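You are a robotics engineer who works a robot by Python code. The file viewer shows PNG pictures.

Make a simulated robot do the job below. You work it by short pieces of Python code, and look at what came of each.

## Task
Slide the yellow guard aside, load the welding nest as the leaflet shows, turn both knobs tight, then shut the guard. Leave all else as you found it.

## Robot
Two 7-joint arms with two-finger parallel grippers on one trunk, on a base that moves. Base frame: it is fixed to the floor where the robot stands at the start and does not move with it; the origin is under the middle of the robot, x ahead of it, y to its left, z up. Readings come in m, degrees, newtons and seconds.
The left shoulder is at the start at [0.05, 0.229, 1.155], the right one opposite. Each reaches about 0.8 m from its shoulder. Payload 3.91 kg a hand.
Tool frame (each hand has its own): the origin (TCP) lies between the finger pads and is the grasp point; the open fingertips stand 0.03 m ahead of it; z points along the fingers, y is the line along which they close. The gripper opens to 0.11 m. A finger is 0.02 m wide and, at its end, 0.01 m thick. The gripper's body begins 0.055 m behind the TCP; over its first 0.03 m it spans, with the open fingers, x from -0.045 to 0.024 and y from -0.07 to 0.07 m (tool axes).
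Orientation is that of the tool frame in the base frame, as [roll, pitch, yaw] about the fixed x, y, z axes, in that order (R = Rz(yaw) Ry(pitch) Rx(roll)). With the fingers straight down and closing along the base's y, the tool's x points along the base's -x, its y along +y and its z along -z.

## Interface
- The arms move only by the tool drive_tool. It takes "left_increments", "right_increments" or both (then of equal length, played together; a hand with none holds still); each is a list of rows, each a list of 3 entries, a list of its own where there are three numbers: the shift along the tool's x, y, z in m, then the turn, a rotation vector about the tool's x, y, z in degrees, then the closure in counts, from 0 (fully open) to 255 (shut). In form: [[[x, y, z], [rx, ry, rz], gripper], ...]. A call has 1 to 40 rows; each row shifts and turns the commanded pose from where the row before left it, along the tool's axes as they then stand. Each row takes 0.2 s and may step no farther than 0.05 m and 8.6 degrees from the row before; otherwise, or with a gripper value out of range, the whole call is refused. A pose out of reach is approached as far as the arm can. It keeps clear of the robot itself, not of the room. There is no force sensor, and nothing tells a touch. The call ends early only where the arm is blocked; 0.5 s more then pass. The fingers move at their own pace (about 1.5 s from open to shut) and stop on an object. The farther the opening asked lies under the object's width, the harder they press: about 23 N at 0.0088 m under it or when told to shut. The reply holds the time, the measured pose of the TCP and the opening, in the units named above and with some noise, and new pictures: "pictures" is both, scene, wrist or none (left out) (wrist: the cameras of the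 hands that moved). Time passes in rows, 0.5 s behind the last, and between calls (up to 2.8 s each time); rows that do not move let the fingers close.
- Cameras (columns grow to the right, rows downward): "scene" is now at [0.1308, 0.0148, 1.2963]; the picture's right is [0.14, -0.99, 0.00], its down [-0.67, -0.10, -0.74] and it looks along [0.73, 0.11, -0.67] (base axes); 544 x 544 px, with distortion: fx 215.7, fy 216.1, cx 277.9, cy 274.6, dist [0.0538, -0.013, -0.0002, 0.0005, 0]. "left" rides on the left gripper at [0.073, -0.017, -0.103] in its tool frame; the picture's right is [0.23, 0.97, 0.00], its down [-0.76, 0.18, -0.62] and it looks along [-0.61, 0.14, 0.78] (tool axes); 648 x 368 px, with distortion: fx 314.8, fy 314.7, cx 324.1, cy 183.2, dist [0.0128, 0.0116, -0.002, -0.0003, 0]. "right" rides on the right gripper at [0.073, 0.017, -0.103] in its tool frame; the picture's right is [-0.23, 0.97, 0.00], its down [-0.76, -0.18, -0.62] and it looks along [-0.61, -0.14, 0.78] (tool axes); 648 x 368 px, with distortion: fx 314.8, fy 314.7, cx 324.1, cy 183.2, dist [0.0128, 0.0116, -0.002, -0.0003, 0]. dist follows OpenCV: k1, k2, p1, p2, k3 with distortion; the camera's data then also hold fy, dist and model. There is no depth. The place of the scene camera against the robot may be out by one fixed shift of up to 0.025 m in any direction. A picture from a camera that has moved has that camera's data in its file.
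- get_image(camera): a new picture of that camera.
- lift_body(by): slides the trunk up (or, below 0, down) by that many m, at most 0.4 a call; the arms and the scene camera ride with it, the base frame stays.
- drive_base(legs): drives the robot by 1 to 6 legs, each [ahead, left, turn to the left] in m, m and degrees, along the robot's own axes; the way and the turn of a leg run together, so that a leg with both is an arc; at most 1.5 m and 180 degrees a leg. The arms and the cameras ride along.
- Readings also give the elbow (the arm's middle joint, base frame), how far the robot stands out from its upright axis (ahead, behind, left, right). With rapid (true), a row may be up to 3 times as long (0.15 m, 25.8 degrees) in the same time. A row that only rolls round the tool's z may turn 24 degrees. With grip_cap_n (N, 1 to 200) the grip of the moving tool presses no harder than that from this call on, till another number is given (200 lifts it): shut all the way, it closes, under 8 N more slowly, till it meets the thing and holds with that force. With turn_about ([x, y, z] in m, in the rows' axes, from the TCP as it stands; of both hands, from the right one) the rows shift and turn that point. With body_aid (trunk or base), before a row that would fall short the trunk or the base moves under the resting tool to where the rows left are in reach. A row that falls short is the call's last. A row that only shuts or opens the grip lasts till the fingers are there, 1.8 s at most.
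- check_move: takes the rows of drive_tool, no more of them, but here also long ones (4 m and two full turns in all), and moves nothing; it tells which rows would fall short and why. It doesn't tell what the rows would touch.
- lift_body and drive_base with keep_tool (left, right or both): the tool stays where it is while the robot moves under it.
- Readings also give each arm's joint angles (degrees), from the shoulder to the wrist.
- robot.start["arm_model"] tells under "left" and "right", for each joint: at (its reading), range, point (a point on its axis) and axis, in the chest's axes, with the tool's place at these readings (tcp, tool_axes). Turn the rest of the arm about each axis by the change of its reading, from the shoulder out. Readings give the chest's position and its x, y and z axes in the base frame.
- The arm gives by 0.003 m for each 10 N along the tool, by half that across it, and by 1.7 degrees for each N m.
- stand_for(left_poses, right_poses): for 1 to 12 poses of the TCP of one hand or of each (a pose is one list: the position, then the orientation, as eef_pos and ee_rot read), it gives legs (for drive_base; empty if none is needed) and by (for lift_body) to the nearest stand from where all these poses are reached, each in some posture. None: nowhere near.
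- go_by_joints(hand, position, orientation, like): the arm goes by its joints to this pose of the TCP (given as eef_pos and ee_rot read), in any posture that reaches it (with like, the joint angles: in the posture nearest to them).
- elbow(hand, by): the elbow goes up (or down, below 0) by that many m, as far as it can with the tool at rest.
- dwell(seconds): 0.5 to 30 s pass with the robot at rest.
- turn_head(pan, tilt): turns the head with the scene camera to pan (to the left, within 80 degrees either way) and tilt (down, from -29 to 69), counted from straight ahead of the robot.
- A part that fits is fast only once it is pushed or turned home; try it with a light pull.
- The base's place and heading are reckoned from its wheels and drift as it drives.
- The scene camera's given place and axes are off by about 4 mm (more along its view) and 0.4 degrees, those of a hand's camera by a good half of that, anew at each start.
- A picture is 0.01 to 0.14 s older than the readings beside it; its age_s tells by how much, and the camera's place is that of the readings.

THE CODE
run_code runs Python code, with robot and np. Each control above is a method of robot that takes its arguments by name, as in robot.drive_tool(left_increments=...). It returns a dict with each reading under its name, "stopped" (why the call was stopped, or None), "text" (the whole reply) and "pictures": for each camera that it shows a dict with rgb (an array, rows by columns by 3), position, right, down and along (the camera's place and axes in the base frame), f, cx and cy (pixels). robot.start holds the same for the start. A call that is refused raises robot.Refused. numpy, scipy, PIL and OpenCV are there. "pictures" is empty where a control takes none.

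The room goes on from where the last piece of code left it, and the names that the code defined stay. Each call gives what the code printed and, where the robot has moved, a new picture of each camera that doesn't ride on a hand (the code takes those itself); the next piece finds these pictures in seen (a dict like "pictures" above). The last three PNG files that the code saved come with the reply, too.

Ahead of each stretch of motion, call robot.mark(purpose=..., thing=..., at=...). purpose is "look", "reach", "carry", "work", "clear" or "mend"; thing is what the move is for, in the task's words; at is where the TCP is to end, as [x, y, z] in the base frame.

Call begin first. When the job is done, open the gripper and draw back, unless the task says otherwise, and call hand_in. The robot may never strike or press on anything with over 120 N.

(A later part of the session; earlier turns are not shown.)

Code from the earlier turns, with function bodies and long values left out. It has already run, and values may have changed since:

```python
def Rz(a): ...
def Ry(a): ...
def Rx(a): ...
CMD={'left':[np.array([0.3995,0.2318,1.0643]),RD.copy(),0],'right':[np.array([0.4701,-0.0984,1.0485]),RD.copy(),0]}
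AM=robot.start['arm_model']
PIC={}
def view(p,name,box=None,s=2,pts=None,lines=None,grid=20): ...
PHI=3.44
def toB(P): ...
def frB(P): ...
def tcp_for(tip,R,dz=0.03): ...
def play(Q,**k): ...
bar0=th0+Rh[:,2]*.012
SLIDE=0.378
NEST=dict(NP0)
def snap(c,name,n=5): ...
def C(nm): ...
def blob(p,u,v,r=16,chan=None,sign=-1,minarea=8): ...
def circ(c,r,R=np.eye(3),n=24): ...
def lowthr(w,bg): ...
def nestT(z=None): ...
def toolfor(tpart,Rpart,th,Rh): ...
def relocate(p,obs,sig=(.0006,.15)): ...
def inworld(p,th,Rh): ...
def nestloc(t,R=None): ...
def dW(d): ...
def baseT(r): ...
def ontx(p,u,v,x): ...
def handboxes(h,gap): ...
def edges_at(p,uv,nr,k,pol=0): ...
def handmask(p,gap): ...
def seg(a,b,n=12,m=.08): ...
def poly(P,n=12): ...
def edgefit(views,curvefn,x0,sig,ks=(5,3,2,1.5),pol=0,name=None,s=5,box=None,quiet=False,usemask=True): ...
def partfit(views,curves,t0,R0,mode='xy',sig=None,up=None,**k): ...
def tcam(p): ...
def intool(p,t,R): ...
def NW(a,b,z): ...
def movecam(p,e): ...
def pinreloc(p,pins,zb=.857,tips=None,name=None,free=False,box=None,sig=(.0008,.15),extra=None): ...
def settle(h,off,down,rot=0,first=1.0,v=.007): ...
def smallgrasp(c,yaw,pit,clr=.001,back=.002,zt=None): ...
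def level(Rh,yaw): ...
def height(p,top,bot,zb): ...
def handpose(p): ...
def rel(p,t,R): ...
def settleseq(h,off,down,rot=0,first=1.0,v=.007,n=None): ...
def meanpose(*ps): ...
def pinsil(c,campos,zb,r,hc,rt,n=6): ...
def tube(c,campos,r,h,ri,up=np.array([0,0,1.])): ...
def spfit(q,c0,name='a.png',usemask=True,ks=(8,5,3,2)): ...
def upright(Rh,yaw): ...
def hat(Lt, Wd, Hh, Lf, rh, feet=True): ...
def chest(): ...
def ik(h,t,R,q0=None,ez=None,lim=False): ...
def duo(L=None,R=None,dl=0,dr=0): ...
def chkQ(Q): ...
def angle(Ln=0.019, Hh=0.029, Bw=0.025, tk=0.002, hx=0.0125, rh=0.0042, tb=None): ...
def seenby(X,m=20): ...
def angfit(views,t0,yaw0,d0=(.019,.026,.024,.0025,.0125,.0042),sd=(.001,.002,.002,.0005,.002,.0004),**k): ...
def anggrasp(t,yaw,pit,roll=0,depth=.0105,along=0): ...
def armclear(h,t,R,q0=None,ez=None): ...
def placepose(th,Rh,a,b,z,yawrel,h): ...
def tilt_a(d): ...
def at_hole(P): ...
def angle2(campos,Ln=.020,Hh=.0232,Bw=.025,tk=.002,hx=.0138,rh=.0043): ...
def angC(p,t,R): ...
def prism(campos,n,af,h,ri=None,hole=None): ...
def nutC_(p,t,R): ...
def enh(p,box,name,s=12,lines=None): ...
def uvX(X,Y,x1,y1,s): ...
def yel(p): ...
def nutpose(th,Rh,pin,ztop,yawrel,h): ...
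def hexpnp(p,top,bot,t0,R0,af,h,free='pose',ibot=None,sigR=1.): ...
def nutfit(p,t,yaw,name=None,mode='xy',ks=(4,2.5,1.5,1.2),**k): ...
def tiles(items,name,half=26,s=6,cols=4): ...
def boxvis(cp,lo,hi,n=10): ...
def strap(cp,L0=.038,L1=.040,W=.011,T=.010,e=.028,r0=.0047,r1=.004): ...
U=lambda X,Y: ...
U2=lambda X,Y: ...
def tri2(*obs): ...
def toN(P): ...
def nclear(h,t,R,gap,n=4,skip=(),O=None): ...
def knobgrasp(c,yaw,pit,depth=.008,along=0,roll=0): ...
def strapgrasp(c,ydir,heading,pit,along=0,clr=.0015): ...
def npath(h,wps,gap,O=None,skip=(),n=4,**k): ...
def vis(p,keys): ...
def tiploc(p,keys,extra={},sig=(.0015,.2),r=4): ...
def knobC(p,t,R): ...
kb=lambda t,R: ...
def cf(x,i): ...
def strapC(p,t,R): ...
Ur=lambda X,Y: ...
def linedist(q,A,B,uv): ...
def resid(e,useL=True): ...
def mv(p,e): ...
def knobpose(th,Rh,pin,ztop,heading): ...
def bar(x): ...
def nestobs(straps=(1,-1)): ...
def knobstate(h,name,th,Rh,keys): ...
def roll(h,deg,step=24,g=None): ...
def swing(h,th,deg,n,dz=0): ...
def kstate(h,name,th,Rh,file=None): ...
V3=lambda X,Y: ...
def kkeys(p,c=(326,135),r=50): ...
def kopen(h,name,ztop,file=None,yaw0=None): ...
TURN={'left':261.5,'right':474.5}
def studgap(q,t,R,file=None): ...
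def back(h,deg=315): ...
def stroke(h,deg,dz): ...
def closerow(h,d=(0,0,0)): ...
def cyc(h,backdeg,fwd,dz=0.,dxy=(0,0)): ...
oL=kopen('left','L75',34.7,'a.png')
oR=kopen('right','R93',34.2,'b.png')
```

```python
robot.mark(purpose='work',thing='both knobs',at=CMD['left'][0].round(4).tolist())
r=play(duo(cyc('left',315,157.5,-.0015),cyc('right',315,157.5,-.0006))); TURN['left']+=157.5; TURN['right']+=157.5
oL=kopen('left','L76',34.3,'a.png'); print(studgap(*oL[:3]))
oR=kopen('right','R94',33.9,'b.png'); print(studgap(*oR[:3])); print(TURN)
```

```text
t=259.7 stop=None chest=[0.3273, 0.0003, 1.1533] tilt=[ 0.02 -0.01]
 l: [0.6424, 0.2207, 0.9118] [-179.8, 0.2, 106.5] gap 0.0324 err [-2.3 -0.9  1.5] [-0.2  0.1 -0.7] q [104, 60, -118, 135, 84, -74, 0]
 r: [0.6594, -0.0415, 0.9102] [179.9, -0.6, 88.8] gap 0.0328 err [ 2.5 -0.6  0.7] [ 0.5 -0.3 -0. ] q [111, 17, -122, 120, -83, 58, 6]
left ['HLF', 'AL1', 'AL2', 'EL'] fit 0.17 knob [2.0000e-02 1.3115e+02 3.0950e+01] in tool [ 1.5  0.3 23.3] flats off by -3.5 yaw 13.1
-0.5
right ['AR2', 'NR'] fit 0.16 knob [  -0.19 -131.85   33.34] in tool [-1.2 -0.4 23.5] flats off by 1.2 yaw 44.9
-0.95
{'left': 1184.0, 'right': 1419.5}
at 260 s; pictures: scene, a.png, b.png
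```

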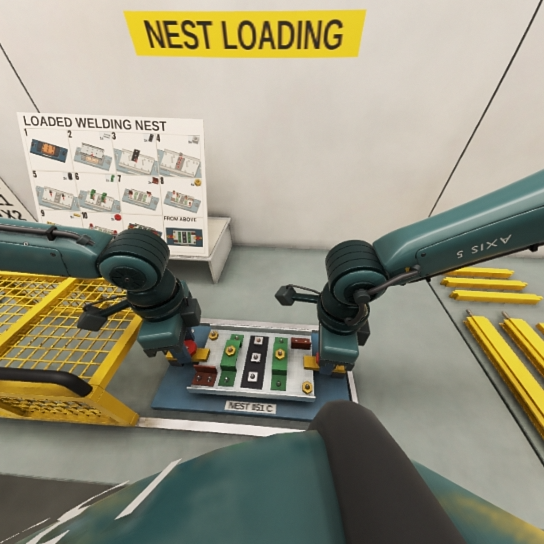

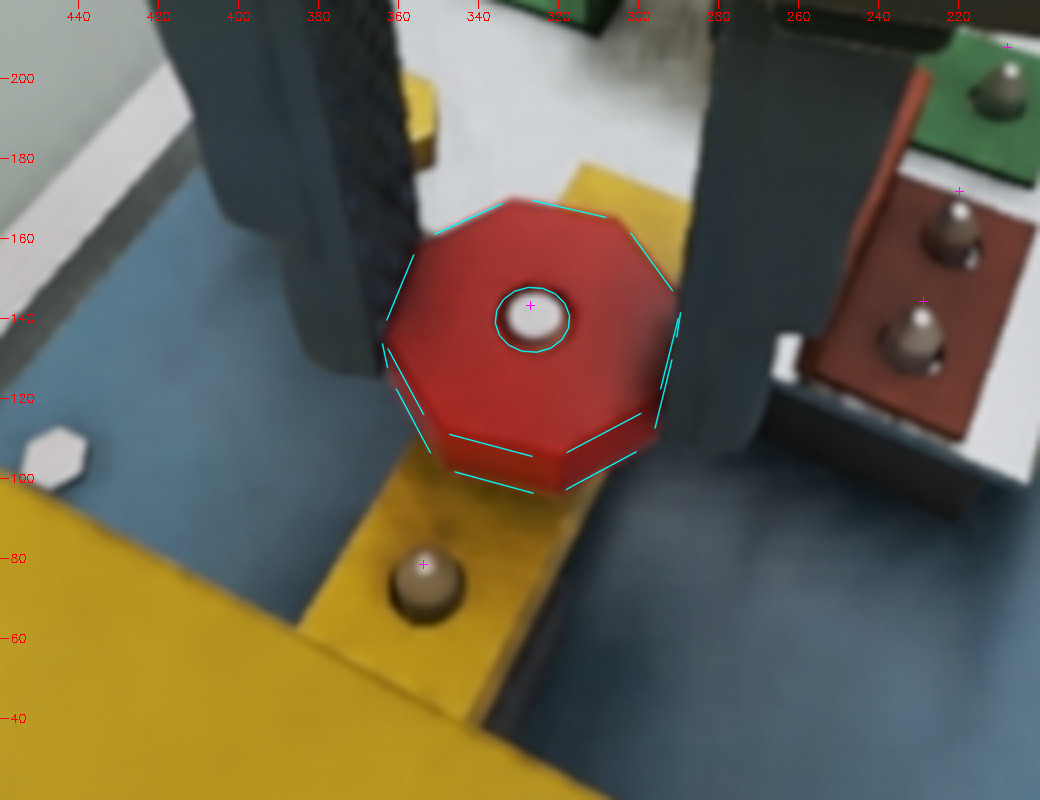

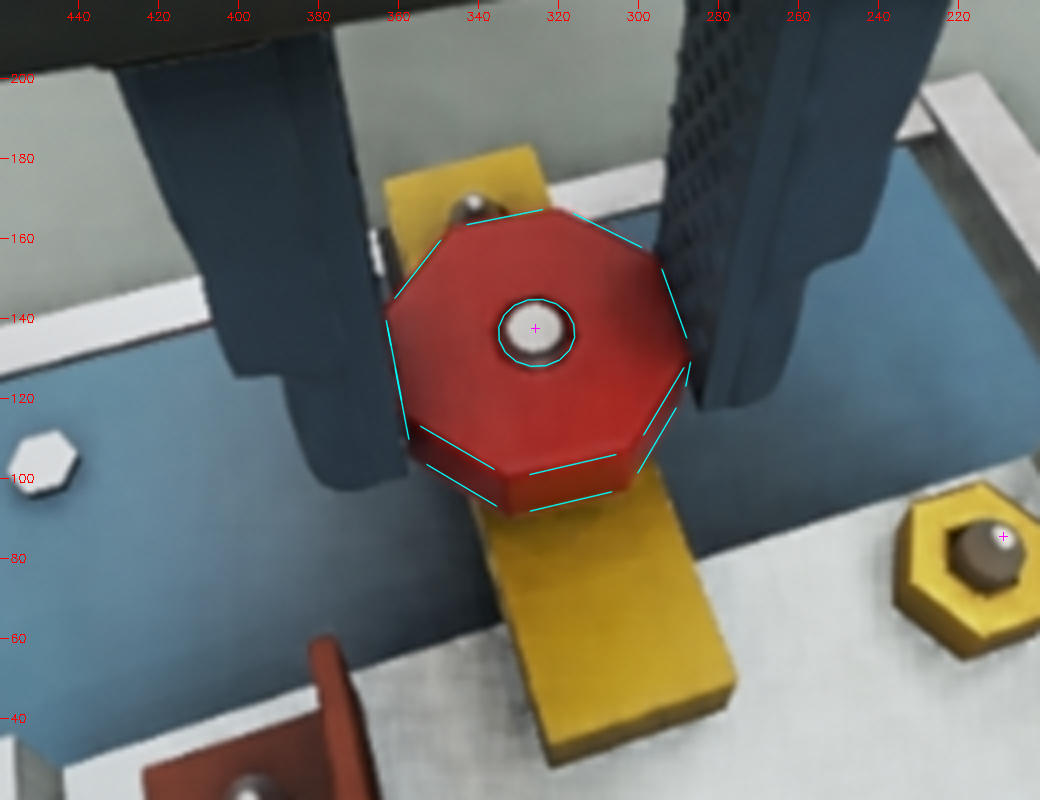

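```python
robot.mark(purpose='work',thing='both knobs',at=CMD['left'][0].round(4).tolist())
r=play(duo(roll('left',157.5,22.5),roll('right',157.5,22.5))); TURN['left']+=157.5; TURN['right']+=157.5
oL=kopen('left','L77',33.9,'a.png'); print(studgap(*oL[:3]))
oR=kopen('right','R95',33.4,'b.png'); print(studgap(*oR[:3])); print(TURN)
```

```text
t=261.7 stop=None chest=[0.3256, 0.0022, 1.1549] tilt=[0.02 0.01]
 l: [0.6415, 0.2215, 0.9116] [179.9, 0.1, -50.9] gap 0.0324 err [-3.2 -0.1  1.3] [ 0.   0.1 -0.6] q [108, 59, -123, 135, 84, -71, -157]
 r: [0.6593, -0.0419, 0.9099] [-180.0, 0.5, -68.5] gap 0.0326 err [ 2.4 -1.   0.4] [ 0.4 -0.   0.2] q [121, 10, -132, 120, -75, 46, 160]
left ['HLF', 'AL1', 'AL2'] fit 0.15 knob [1.2000e-01 1.3202e+02 3.2920e+01] in tool [ 0.5  0.2 24.3] flats off by 0.6 yaw 39.7
-0.65
right ['ER'] fit 0.21 knob [   0.35 -130.6    33.64] in tool [ 0.4 -0.4 23.2] flats off by -1.4 yaw 20.1
-1.0
{'left': 1341.5, 'right': 1577.0}
at 262 s; pictures: scene, a.png, b.png
```

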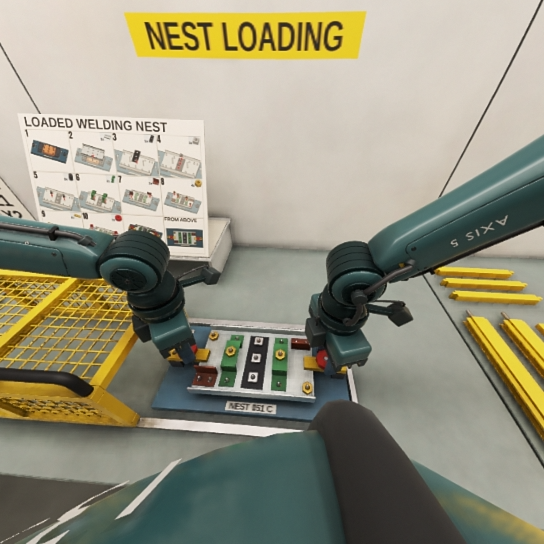

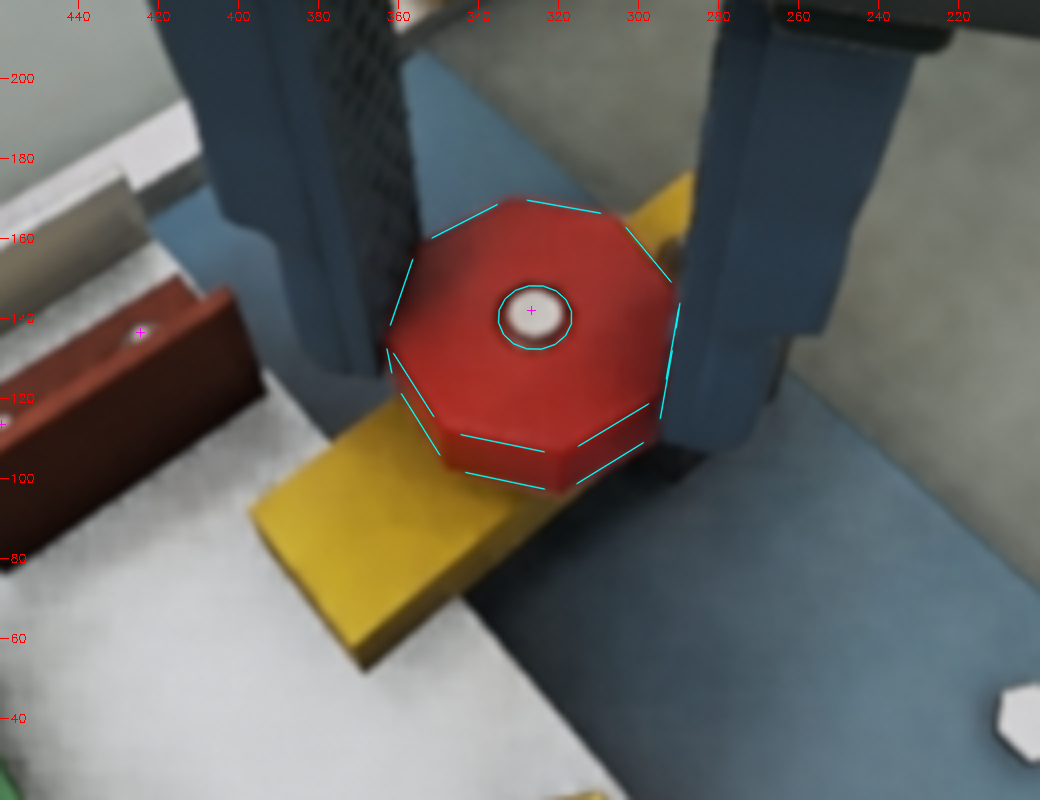

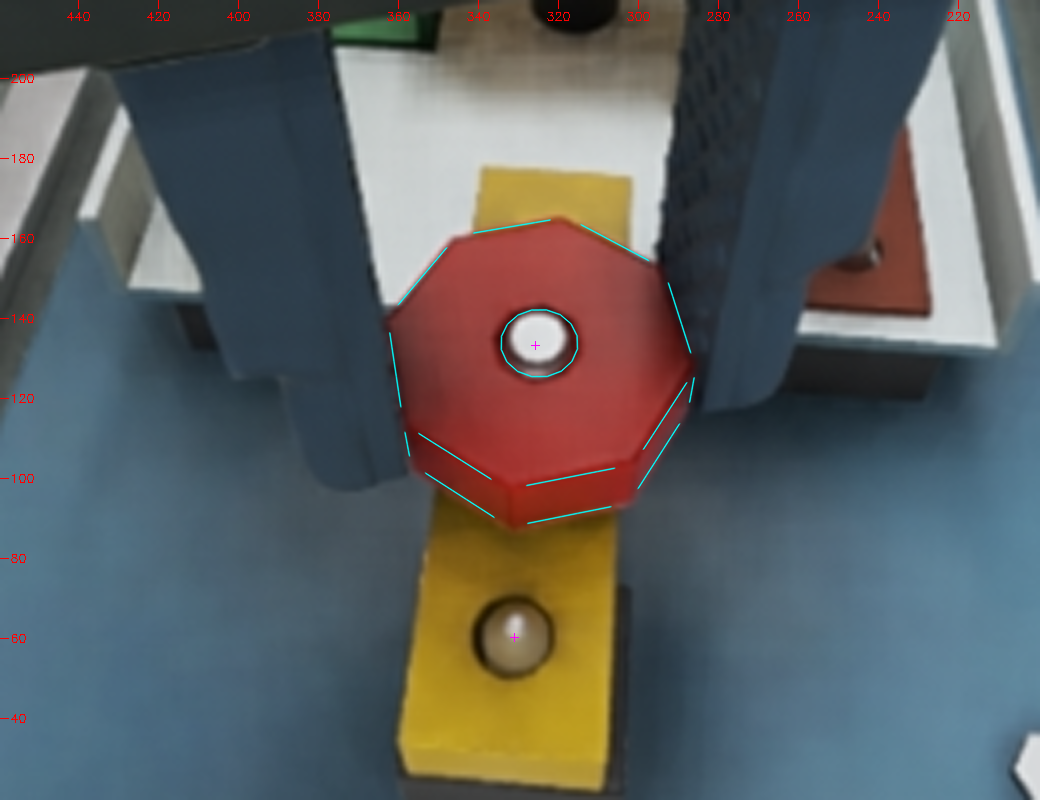

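```python
robot.mark(purpose='work',thing='both knobs',at=CMD['left'][0].round(4).tolist())
r=play(duo(cyc('left',315,112.5,-.0015),cyc('right',315,112.5,-.0005))); TURN['left']+=112.5; TURN['right']+=112.5
oL=kopen('left','L78',33.5,'a.png'); print(studgap(*oL[:3]))
oR=kopen('right','R96',33.3,'b.png'); print(studgap(*oR[:3])); print(TURN)
```

```text
t=267.2 stop=None chest=[0.3271, 0.0006, 1.155] tilt=[ 0.04 -0.01]
 l: [0.6431, 0.2209, 0.91] [-179.9, 0.3, 152.2] gap 0.0324 err [-1.6 -0.7  1.2] [-0.2 -0.2 -0. ] q [104, 60, -118, 135, 84, -74, 46]
 r: [0.6589, -0.0425, 0.9101] [179.8, -0.3, 134.1] gap 0.0351 err [ 2.  -1.6  1.1] [ 0.3 -0.1  0.3] q [109, 18, -120, 120, -84, 61, -38]
left ['TL', 'HLF', 'AL1', 'AL2', 'NL', 'EL'] fit 0.1 knob [  0.45 131.74  32.63] in tool [ 1.3  0.2 23.8] flats off by 0.7 yaw 17.9
-1.3
right ['AR1', 'AR2'] fit 0.15 knob [-6.0000e-02 -1.3146e+02  3.2730e+01] in tool [-1.3 -0.3 23.3] flats off by 20.6 yaw 19.8
-1.4
{'left': 1454.0, 'right': 1689.5}
at 267 s; pictures: scene, a.png, b.png
```

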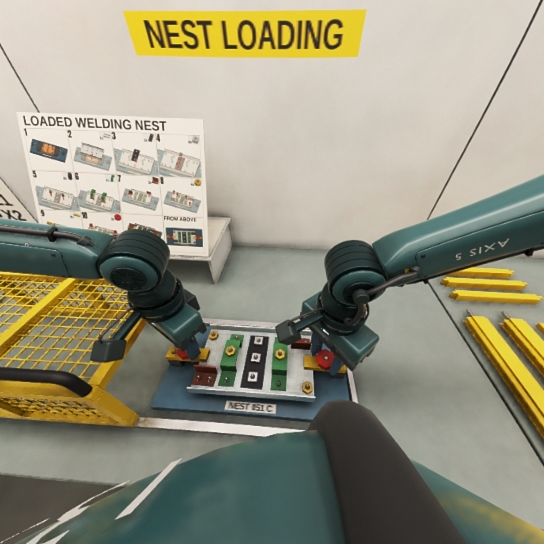

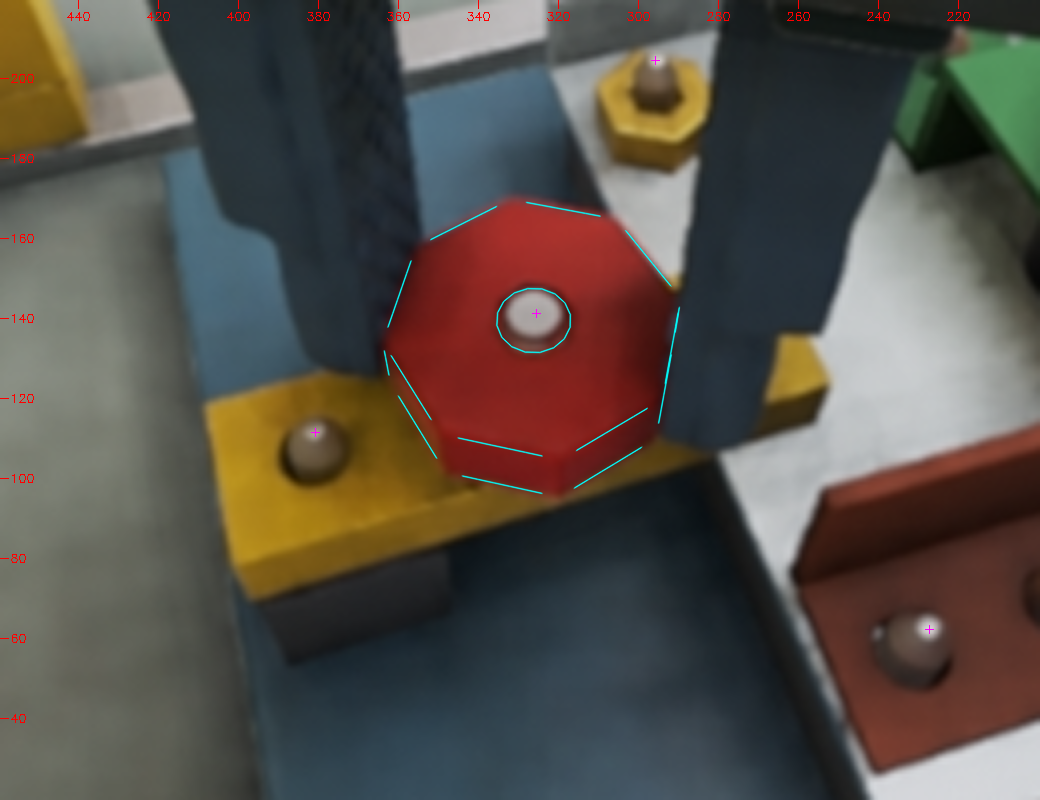

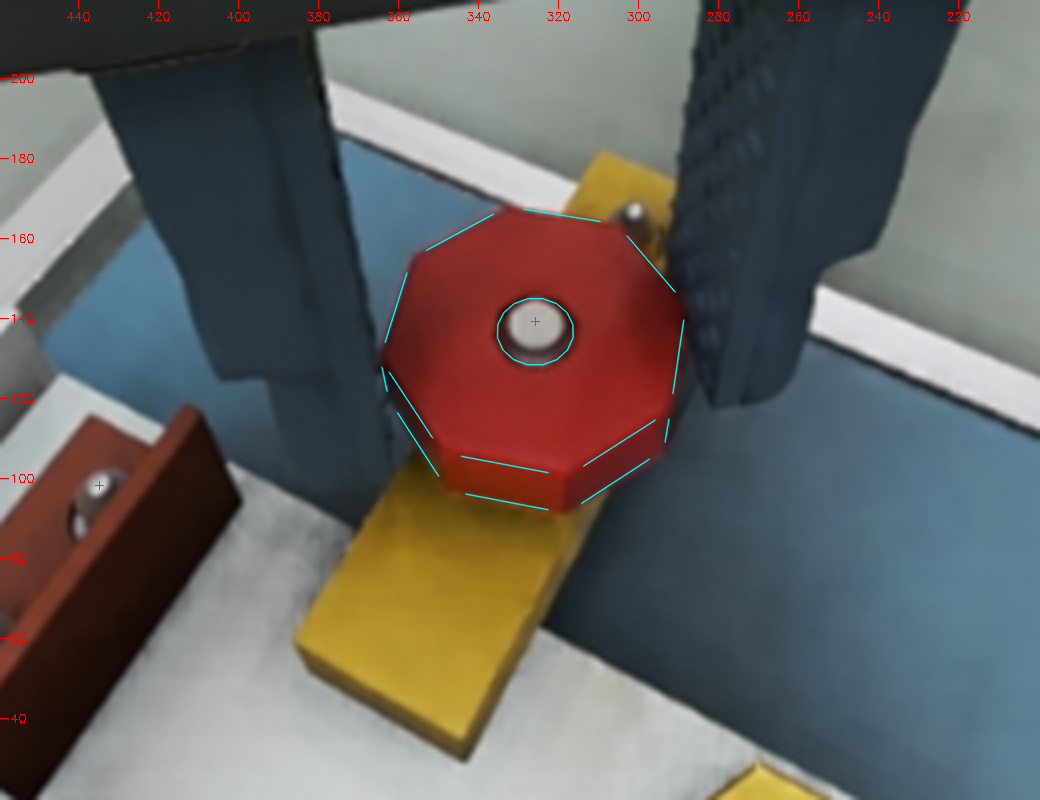

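```python
robot.mark(purpose='work',thing='both knobs',at=CMD['left'][0].round(4).tolist())
r=play(duo(roll('left',67.5,17),roll('right',67.5,17))); TURN['left']+=67.5; TURN['right']+=67.5
oL=kopen('left','L79',33.2,'a.png'); print(studgap(*oL[:3]))
oR=kopen('right','R97',33.2,'b.png'); print(studgap(*oR[:3])); print(TURN)
```

```text
t=268.6 stop=None chest=[0.327, 0.0012, 1.1558] tilt=[0.03 0.01]
 l: [0.6423, 0.2233, 0.9109] [179.9, 0.1, 84.3] gap 0.034 err [-2.4  1.7  2.1] [-0.1 -0.1 -0.4] q [105, 60, -120, 135, 84, -73, -22]
 r: [0.6586, -0.0428, 0.9104] [-179.9, -0.3, 66.0] gap 0.033 err [ 1.7 -1.9  1.4] [ 0.3 -0.2 -0.3] q [112, 16, -123, 120, -83, 57, 29]
left ['EL'] fit 0.16 knob [  1.04 132.04  31.7 ] in tool [-2.1  0.5 25.6] flats off by -7.7 yaw 31.7
-1.0
right ['HRF', 'NR'] fit 0.21 knob [   0.19 -131.66   33.92] in tool [ 0.7 -0.1 22.7] flats off by -1.4 yaw 19.6
-1.1
{'left': 1521.5, 'right': 1757.0}
at 269 s; pictures: scene, a.png, b.png
```

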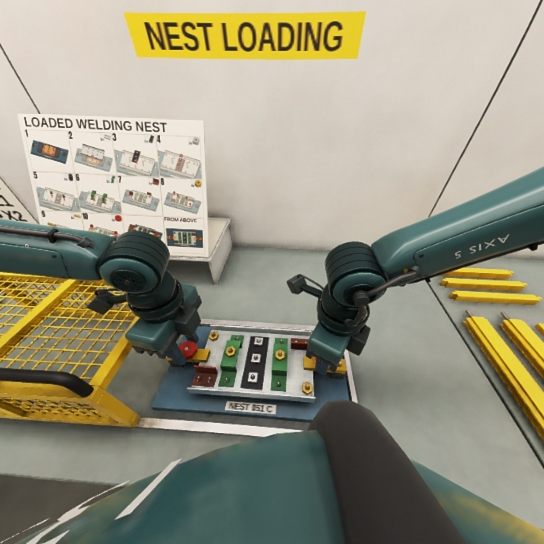

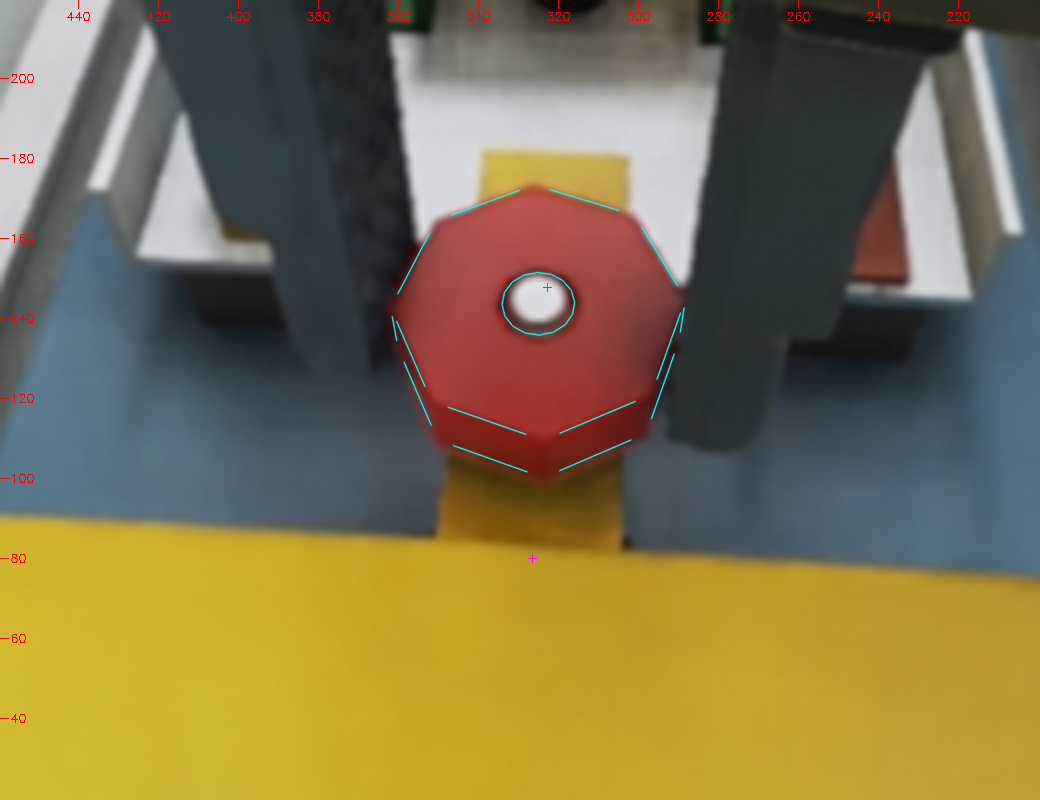

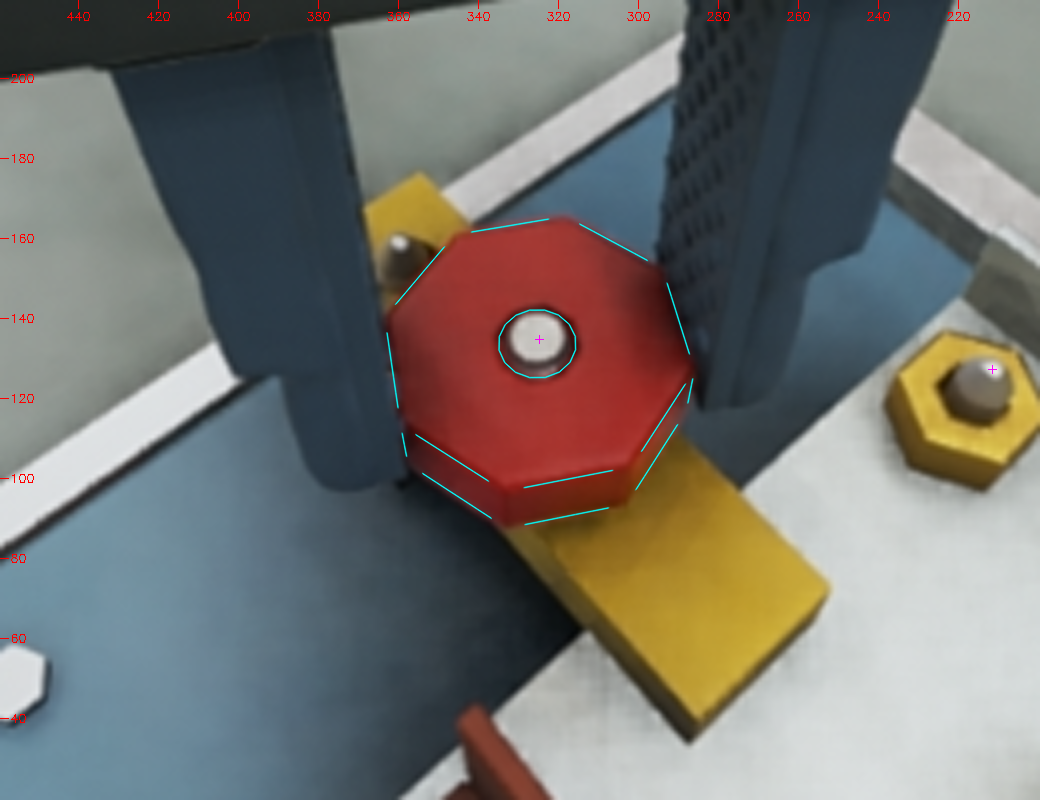

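```python
print([k for k in PIC if k[0]=='S'])
ps=snap('scene','S_k1')
bar=lambda s:[frB([[.0147,-.372+s,1.003],[.0147,-.242+s,1.003]])]
view(ps,'a.png',(0,240,272,460),4,lines=bar(SLIDE))
view(C('S5'),'b.png',(100,200,440,460),3,lines=bar(0))
print(toB(bar0))
```

```text
['S5', 'S6', 'S7', 'S8', 'S9', 'S10', 'S11', 'S12', 'S13', 'S14', 'S15', 'S16', 'S17', 'S18', 'S19', 'Sx1', 'Sx2', 'Sx3', 'Sx4']
[ 0.0153 -0.32    1.003 ]
at 269 s; pictures: a.png, b.png
```

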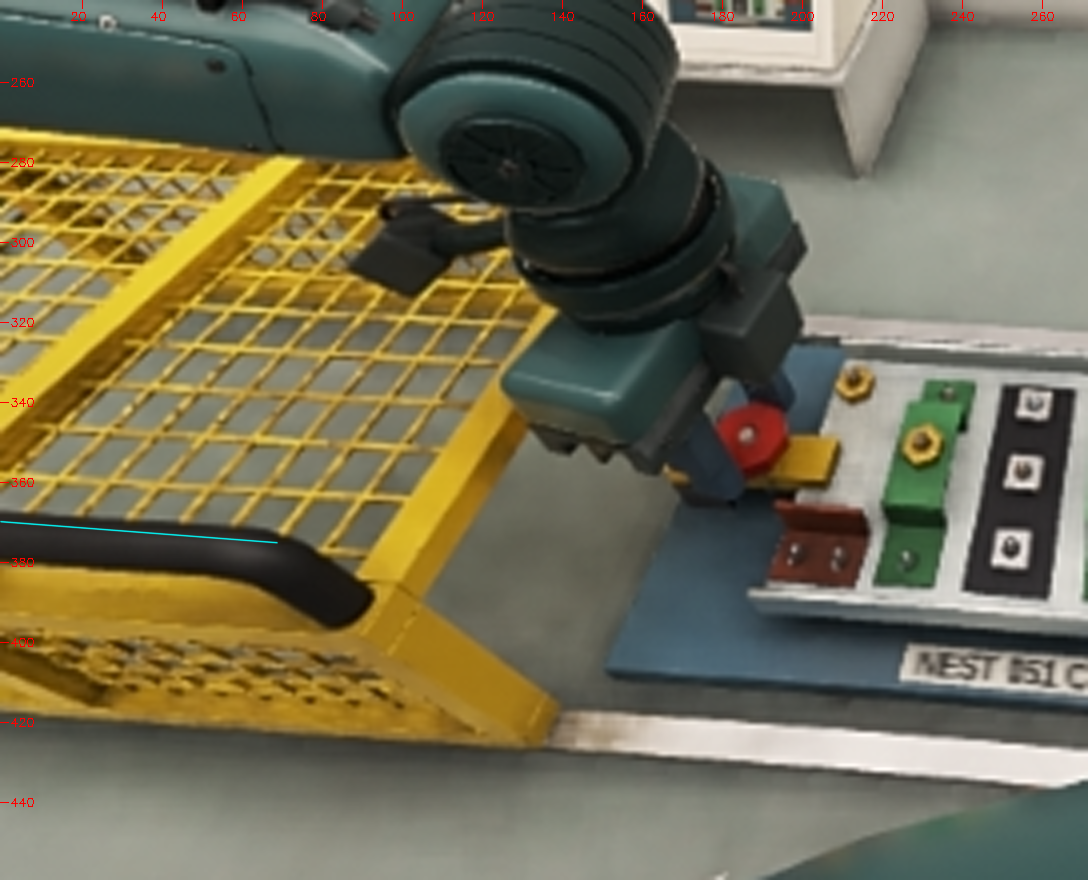

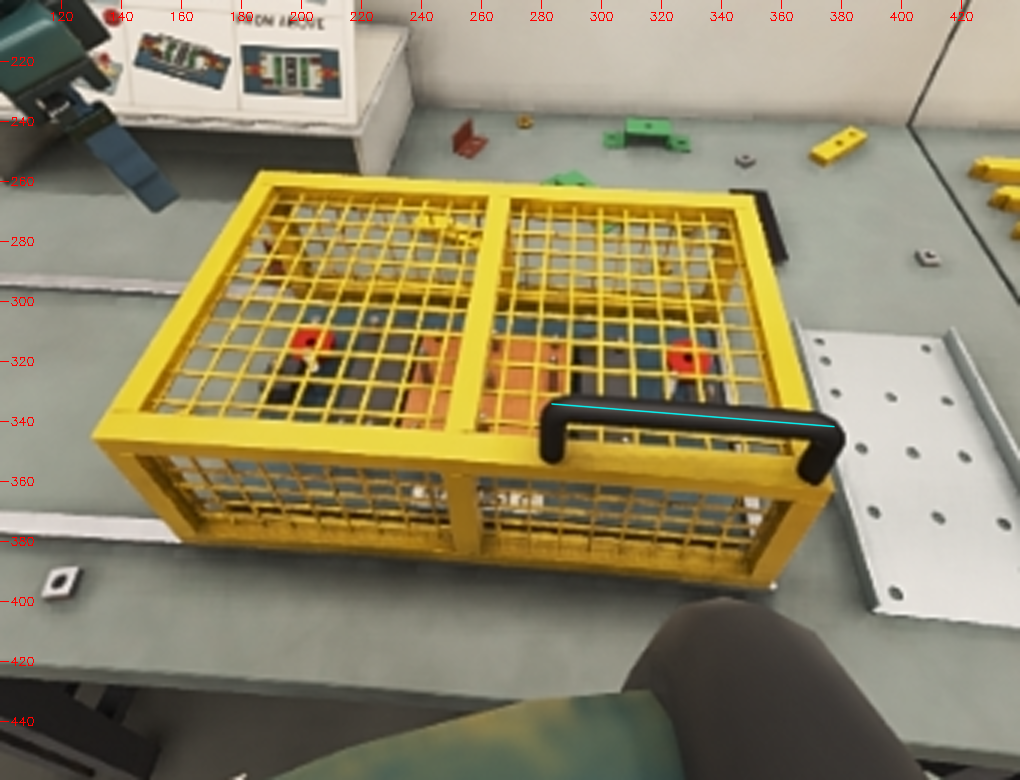

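```python
T0=np.array([[0,1,0],[1,0,0],[0,0,-1.]]).T
def hR(r,p): return Rz(PHI)@Ry(r)@Rx(-p)@T0
def hpose(s,r,p,b0=-.285,ahead=.012,da=0): R=hR(r,p); return tcp_for(frB([.0147+da,b0+s,1.003]),R,ahead),R
print(np.array(AM['left']['range']).tolist()); print(NEST)
c,Rc=chest()
for r_ in (0,10,20,30):
    for p_ in (-15,0,15,30):
        q=None; out=[]; E=[]
        for s in np.linspace(SLIDE,0,7):
            t,R=hpose(s,r_,p_); q,e,P=ik('left',t,R,q); out.append(np.r_[q,e]); E.append(P)
        out=np.array(out); E=np.array(E)
        print(r_,p_,'min',out.min(0).round().astype(int).tolist(),'max',out.max(0).round().astype(int).tolist(),'wrist start/end',E[0,5].round(2),E[-1,5].round(2),'elbow end',E[-1,3].round(2))
```

```text
[[-66.0, 170.0], [-23.0, 147.0], [-147.0, 147.0], [2.0, 144.0], [-164.0, 164.0], [-115.0, 115.0], [-172.0, 172.0]]
{'x': np.float64(0.6504125558127258), 'y': np.float64(0.0886194306420841), 'yaw': np.float64(3.8345816887411734), 'cA': np.float64(0.035958664630371465), 'hA': np.float64(0.04192597501877276), 'hB': np.float64(0.04701633541170296), 'aA': np.float64(0.04190995739252771), 'aB1': np.float64(0.0779265502445203), 'aB2': np.float64(0.0979821691885542), 'nA': np.float64(0.04497078091541365), 'nB': np.float64(0.09798245982047803), 'sB': np.float64(0.13158589469554452), 'eB': np.float64(0.15950348811687248), 'zc': np.float64(0.8757307835369216), 'zt': np.float64(0.8974904427751393), 'zh': np.float64(0.8675045958498147), 'za': np.float64(0.8676920454931305), 'zn': np.float64(0.8735966664967638), 'zs': np.float64(0.8878666437724735), 'ze': np.float64(0.8748425868255133), 'z0': np.float64(0.8532025778384902), 'kA': np.float64(0.051661665603932976), 'kB': np.float64(0.059778934632157325), 'gA': np.float64(0.05734822327030849), 'gB1': np.float64(0.06838988254260327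), 'gB2': np.float64(0.10742946423181014), 'zk': np.float64(0.8538559357963463), 'fx': np.float64(0.0097066618377149), 'fy': np.float64(0.05552575866745788), 'fz': np.float64(0.030058254897270313), 'bx': np.float64(0.023750988525057436), 'by1': np.float64(0.04515960924228181), 'by2': np.float64(0.02480167256874838), 'bz': np.float64(-0.06362772007709504)}
0 -15 min [110, 0, -100, 118, 93, -113, -36, 0] max [116, 101, -94, 156, 113, -90, 29, 0] wrist start/end [0.53 0.31 1.2 ] [ 0.56 -0.06  1.2 ] elbow end [0.67 0.21 1.26]
0 0 min [110, 9, -96, 128, 100, -107, -49, 0] max [114, 111, -93, 155, 107, -78, 30, 0] wrist start/end [0.53 0.37 1.2 ] [ 0.55 -0.01  1.21] elbow end [0.67 0.26 1.26]
0 15 min [111, 20, -99, 137, 97, -101, -60, 0] max [115, 118, -95, 156, 110, -64, 31, 0] wrist start/end [0.53 0.42 1.2 ] [0.55 0.04 1.2 ] elbow end [0.66 0.32 1.26]
0 30 min [109, 30, -106, 133, 83, -99, -69, 0] max [116, 123, -99, 156, 117, -51, 33, 0] wrist start/end [0.52 0.47 1.18] [0.55 0.09 1.18] elbow end [0.64 0.37 1.24]
10 -15 min [109, 2, -104, 115, 99, -116, -35, 0] max [117, 95, -96, 149, 120, -88, 20, 0] wrist start/end [0.57 0.32 1.2 ] [ 0.59 -0.06  1.2 ] elbow end [0.67 0.22 1.25]
10 0 min [109, 12, -101, 124, 105, -111, -46, 0] max [115, 104, -95, 149, 115, -75, 20, 0] wrist start/end [0.57 0.37 1.2 ] [ 0.59 -0.01  1.2 ] elbow end [0.67 0.28 1.26]
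10 15 min [110, 22, -102, 133, 108, -106, -55, 0] max [114, 111, -97, 149, 116, -61, 21, 0] wrist start/end [0.56 0.42 1.2 ] [0.58 0.04 1.2 ] elbow end [0.65 0.33 1.25]
10 30 min [110, 32, -107, 129, 98, -102, -63, 0] max [115, 116, -102, 150, 121, -44, 22, 0] wrist start/end [0.55 0.47 1.18] [0.58 0.09 1.18] elbow end [0.63 0.38 1.24]
20 -15 min [108, 4, -109, 110, 104, -118, -35, 0] max [117, 89, -98, 143, 127, -87, 11, 0] wrist start/end [0.6  0.32 1.19] [ 0.62 -0.06  1.19] elbow end [0.67 0.23 1.25]
20 0 min [108, 14, -105, 119, 110, -114, -44, 0] max [115, 98, -98, 142, 124, -74, 11, 0] wrist start/end [0.6  0.37 1.19] [ 0.62 -0.01  1.19] elbow end [0.67 0.29 1.25]
20 15 min [108, 24, -105, 128, 116, -109, -51, 0] max [114, 105, -100, 143, 122, -59, 11, 0] wrist start/end [0.59 0.42 1.19] [0.62 0.05 1.19] elbow end [0.65 0.34 1.24]
20 30 min [109, 33, -109, 125, 114, -106, -58, 0] max [114, 111, -105, 145, 125, -42, 9, 0] wrist start/end [0.58 0.47 1.17] [0.61 0.09 1.17] elbow end [0.63 0.38 1.24]
30 -15 min [106, 4, -114, 106, 109, -120, -37, 0] max [117, 84, -101, 137, 135, -88, 3, 0] wrist start/end [0.63 0.32 1.17] [ 0.65 -0.06  1.17] elbow end [0.68 0.24 1.24]
30 0 min [106, 15, -109, 114, 114, -116, -43, 0] max [115, 92, -100, 136, 132, -75, 3, 0] wrist start/end [0.63 0.37 1.18] [ 0.65 -0.    1.18] elbow end [0.67 0.29 1.23]
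30 15 min [106, 25, -108, 123, 120, -112, -48, 0] max [113, 99, -102, 137, 130, -60, 2, 0] wrist start/end [0.62 0.42 1.17] [0.65 0.05 1.17] elbow end [0.66 0.34 1.23]
30 30 min [107, 34, -111, 120, 127, -109, -54, 0] max [112, 105, -107, 139, 131, -44, -1, 0] wrist start/end [0.61 0.47 1.15] [0.63 0.1  1.15] elbow end [0.63 0.39 1.23]
at 269 s; pictures: none, as the robot has not moved
```

```python
robot.mark(purpose='work',thing='left knob',at=CMD['left'][0].round(4).tolist())
r=play({'left':roll('left',53,14)}); TURN['left']+=53
oL=kopen('left','L80',33.2,'a.png'); print(studgap(*oL[:3]))
```

```text
t=269.8 stop=None chest=[0.326, 0.0011, 1.1544] tilt=[ 0.03 -0.01]
 l: [0.6427, 0.2228, 0.9108] [179.7, 0.1, 31.5] gap 0.0328 err [-2.   1.2  2. ] [-0.3 -0.1 -0.2] q [107, 60, -121, 135, 84, -72, -75]
 r: [0.6587, -0.0428, 0.9104] [-179.7, -0.4, 65.9] gap 0.0329 err [ 1.8 -1.9  1.4] [ 0.4 -0.1 -0.4] q [112, 17, -123, 120, -82, 57, 29]
left ['HLB', 'AL2', 'NL', 'EL'] fit 0.25 knob [  1.29 132.05  34.56] in tool [ 0.4  0.2 22.2] flats off by 5.5 yaw 37.0
-1.3
at 270 s; pictures: scene, a.png
```

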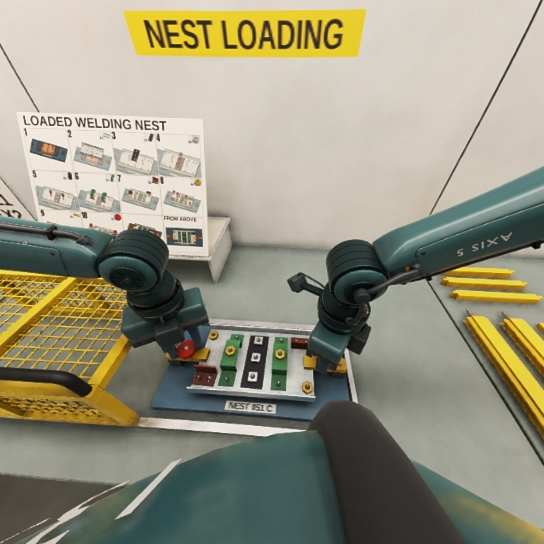

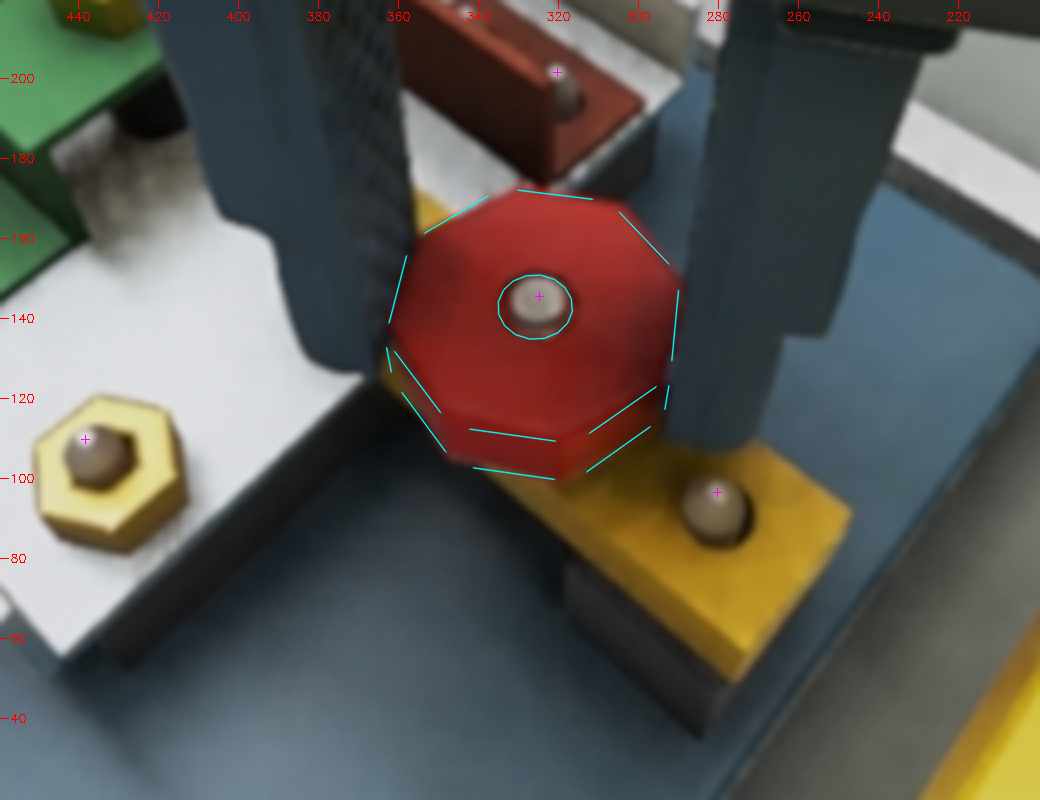

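```python
robot.mark(purpose='work',thing='both knobs',at=CMD['left'][0].round(4).tolist())
r=play(duo(roll('left',20,7),roll('right',20,7))); TURN['left']+=20; TURN['right']+=20
oL=kopen('left','L81',33.2,'a.png'); print(studgap(*oL[:3]))
oR=kopen('right','R98',33.2,'b.png'); print(studgap(*oR[:3])); print(TURN)
```

```text
t=270.8 stop=None chest=[0.3256, 0.0009, 1.1544] tilt=[ 0.01 -0.02]
 l: [0.6413, 0.2207, 0.9106] [179.7, -0.1, 11.9] gap 0.0352 err [-3.4 -0.9  1.8] [-0.3 -0.2  0.2] q [108, 60, -122, 135, 84, -72, -94]
 r: [0.6575, -0.0438, 0.9101] [-179.7, 0.1, 46.8] gap 0.0352 err [ 0.6 -2.9  1.1] [0.1 0.1 0.5] q [113, 16, -123, 120, -82, 57, 48]
left ['TL', 'HLB', 'AL2', 'NL', 'C0'] fit 0.17 knob [  1.11 132.02  32.89] in tool [ 0.7  0.2 22.9] flats off by 15.9 yaw 27.9
-1.35
right ['HRF', 'NR'] fit 0.16 knob [  -0.34 -132.52   33.89] in tool [ 1.8 -0.2 22.9] flats off by 14.4 yaw 16.2
-1.0
{'left': 1594.5, 'right': 1777.0}
at 271 s; pictures: scene, a.png, b.png
```

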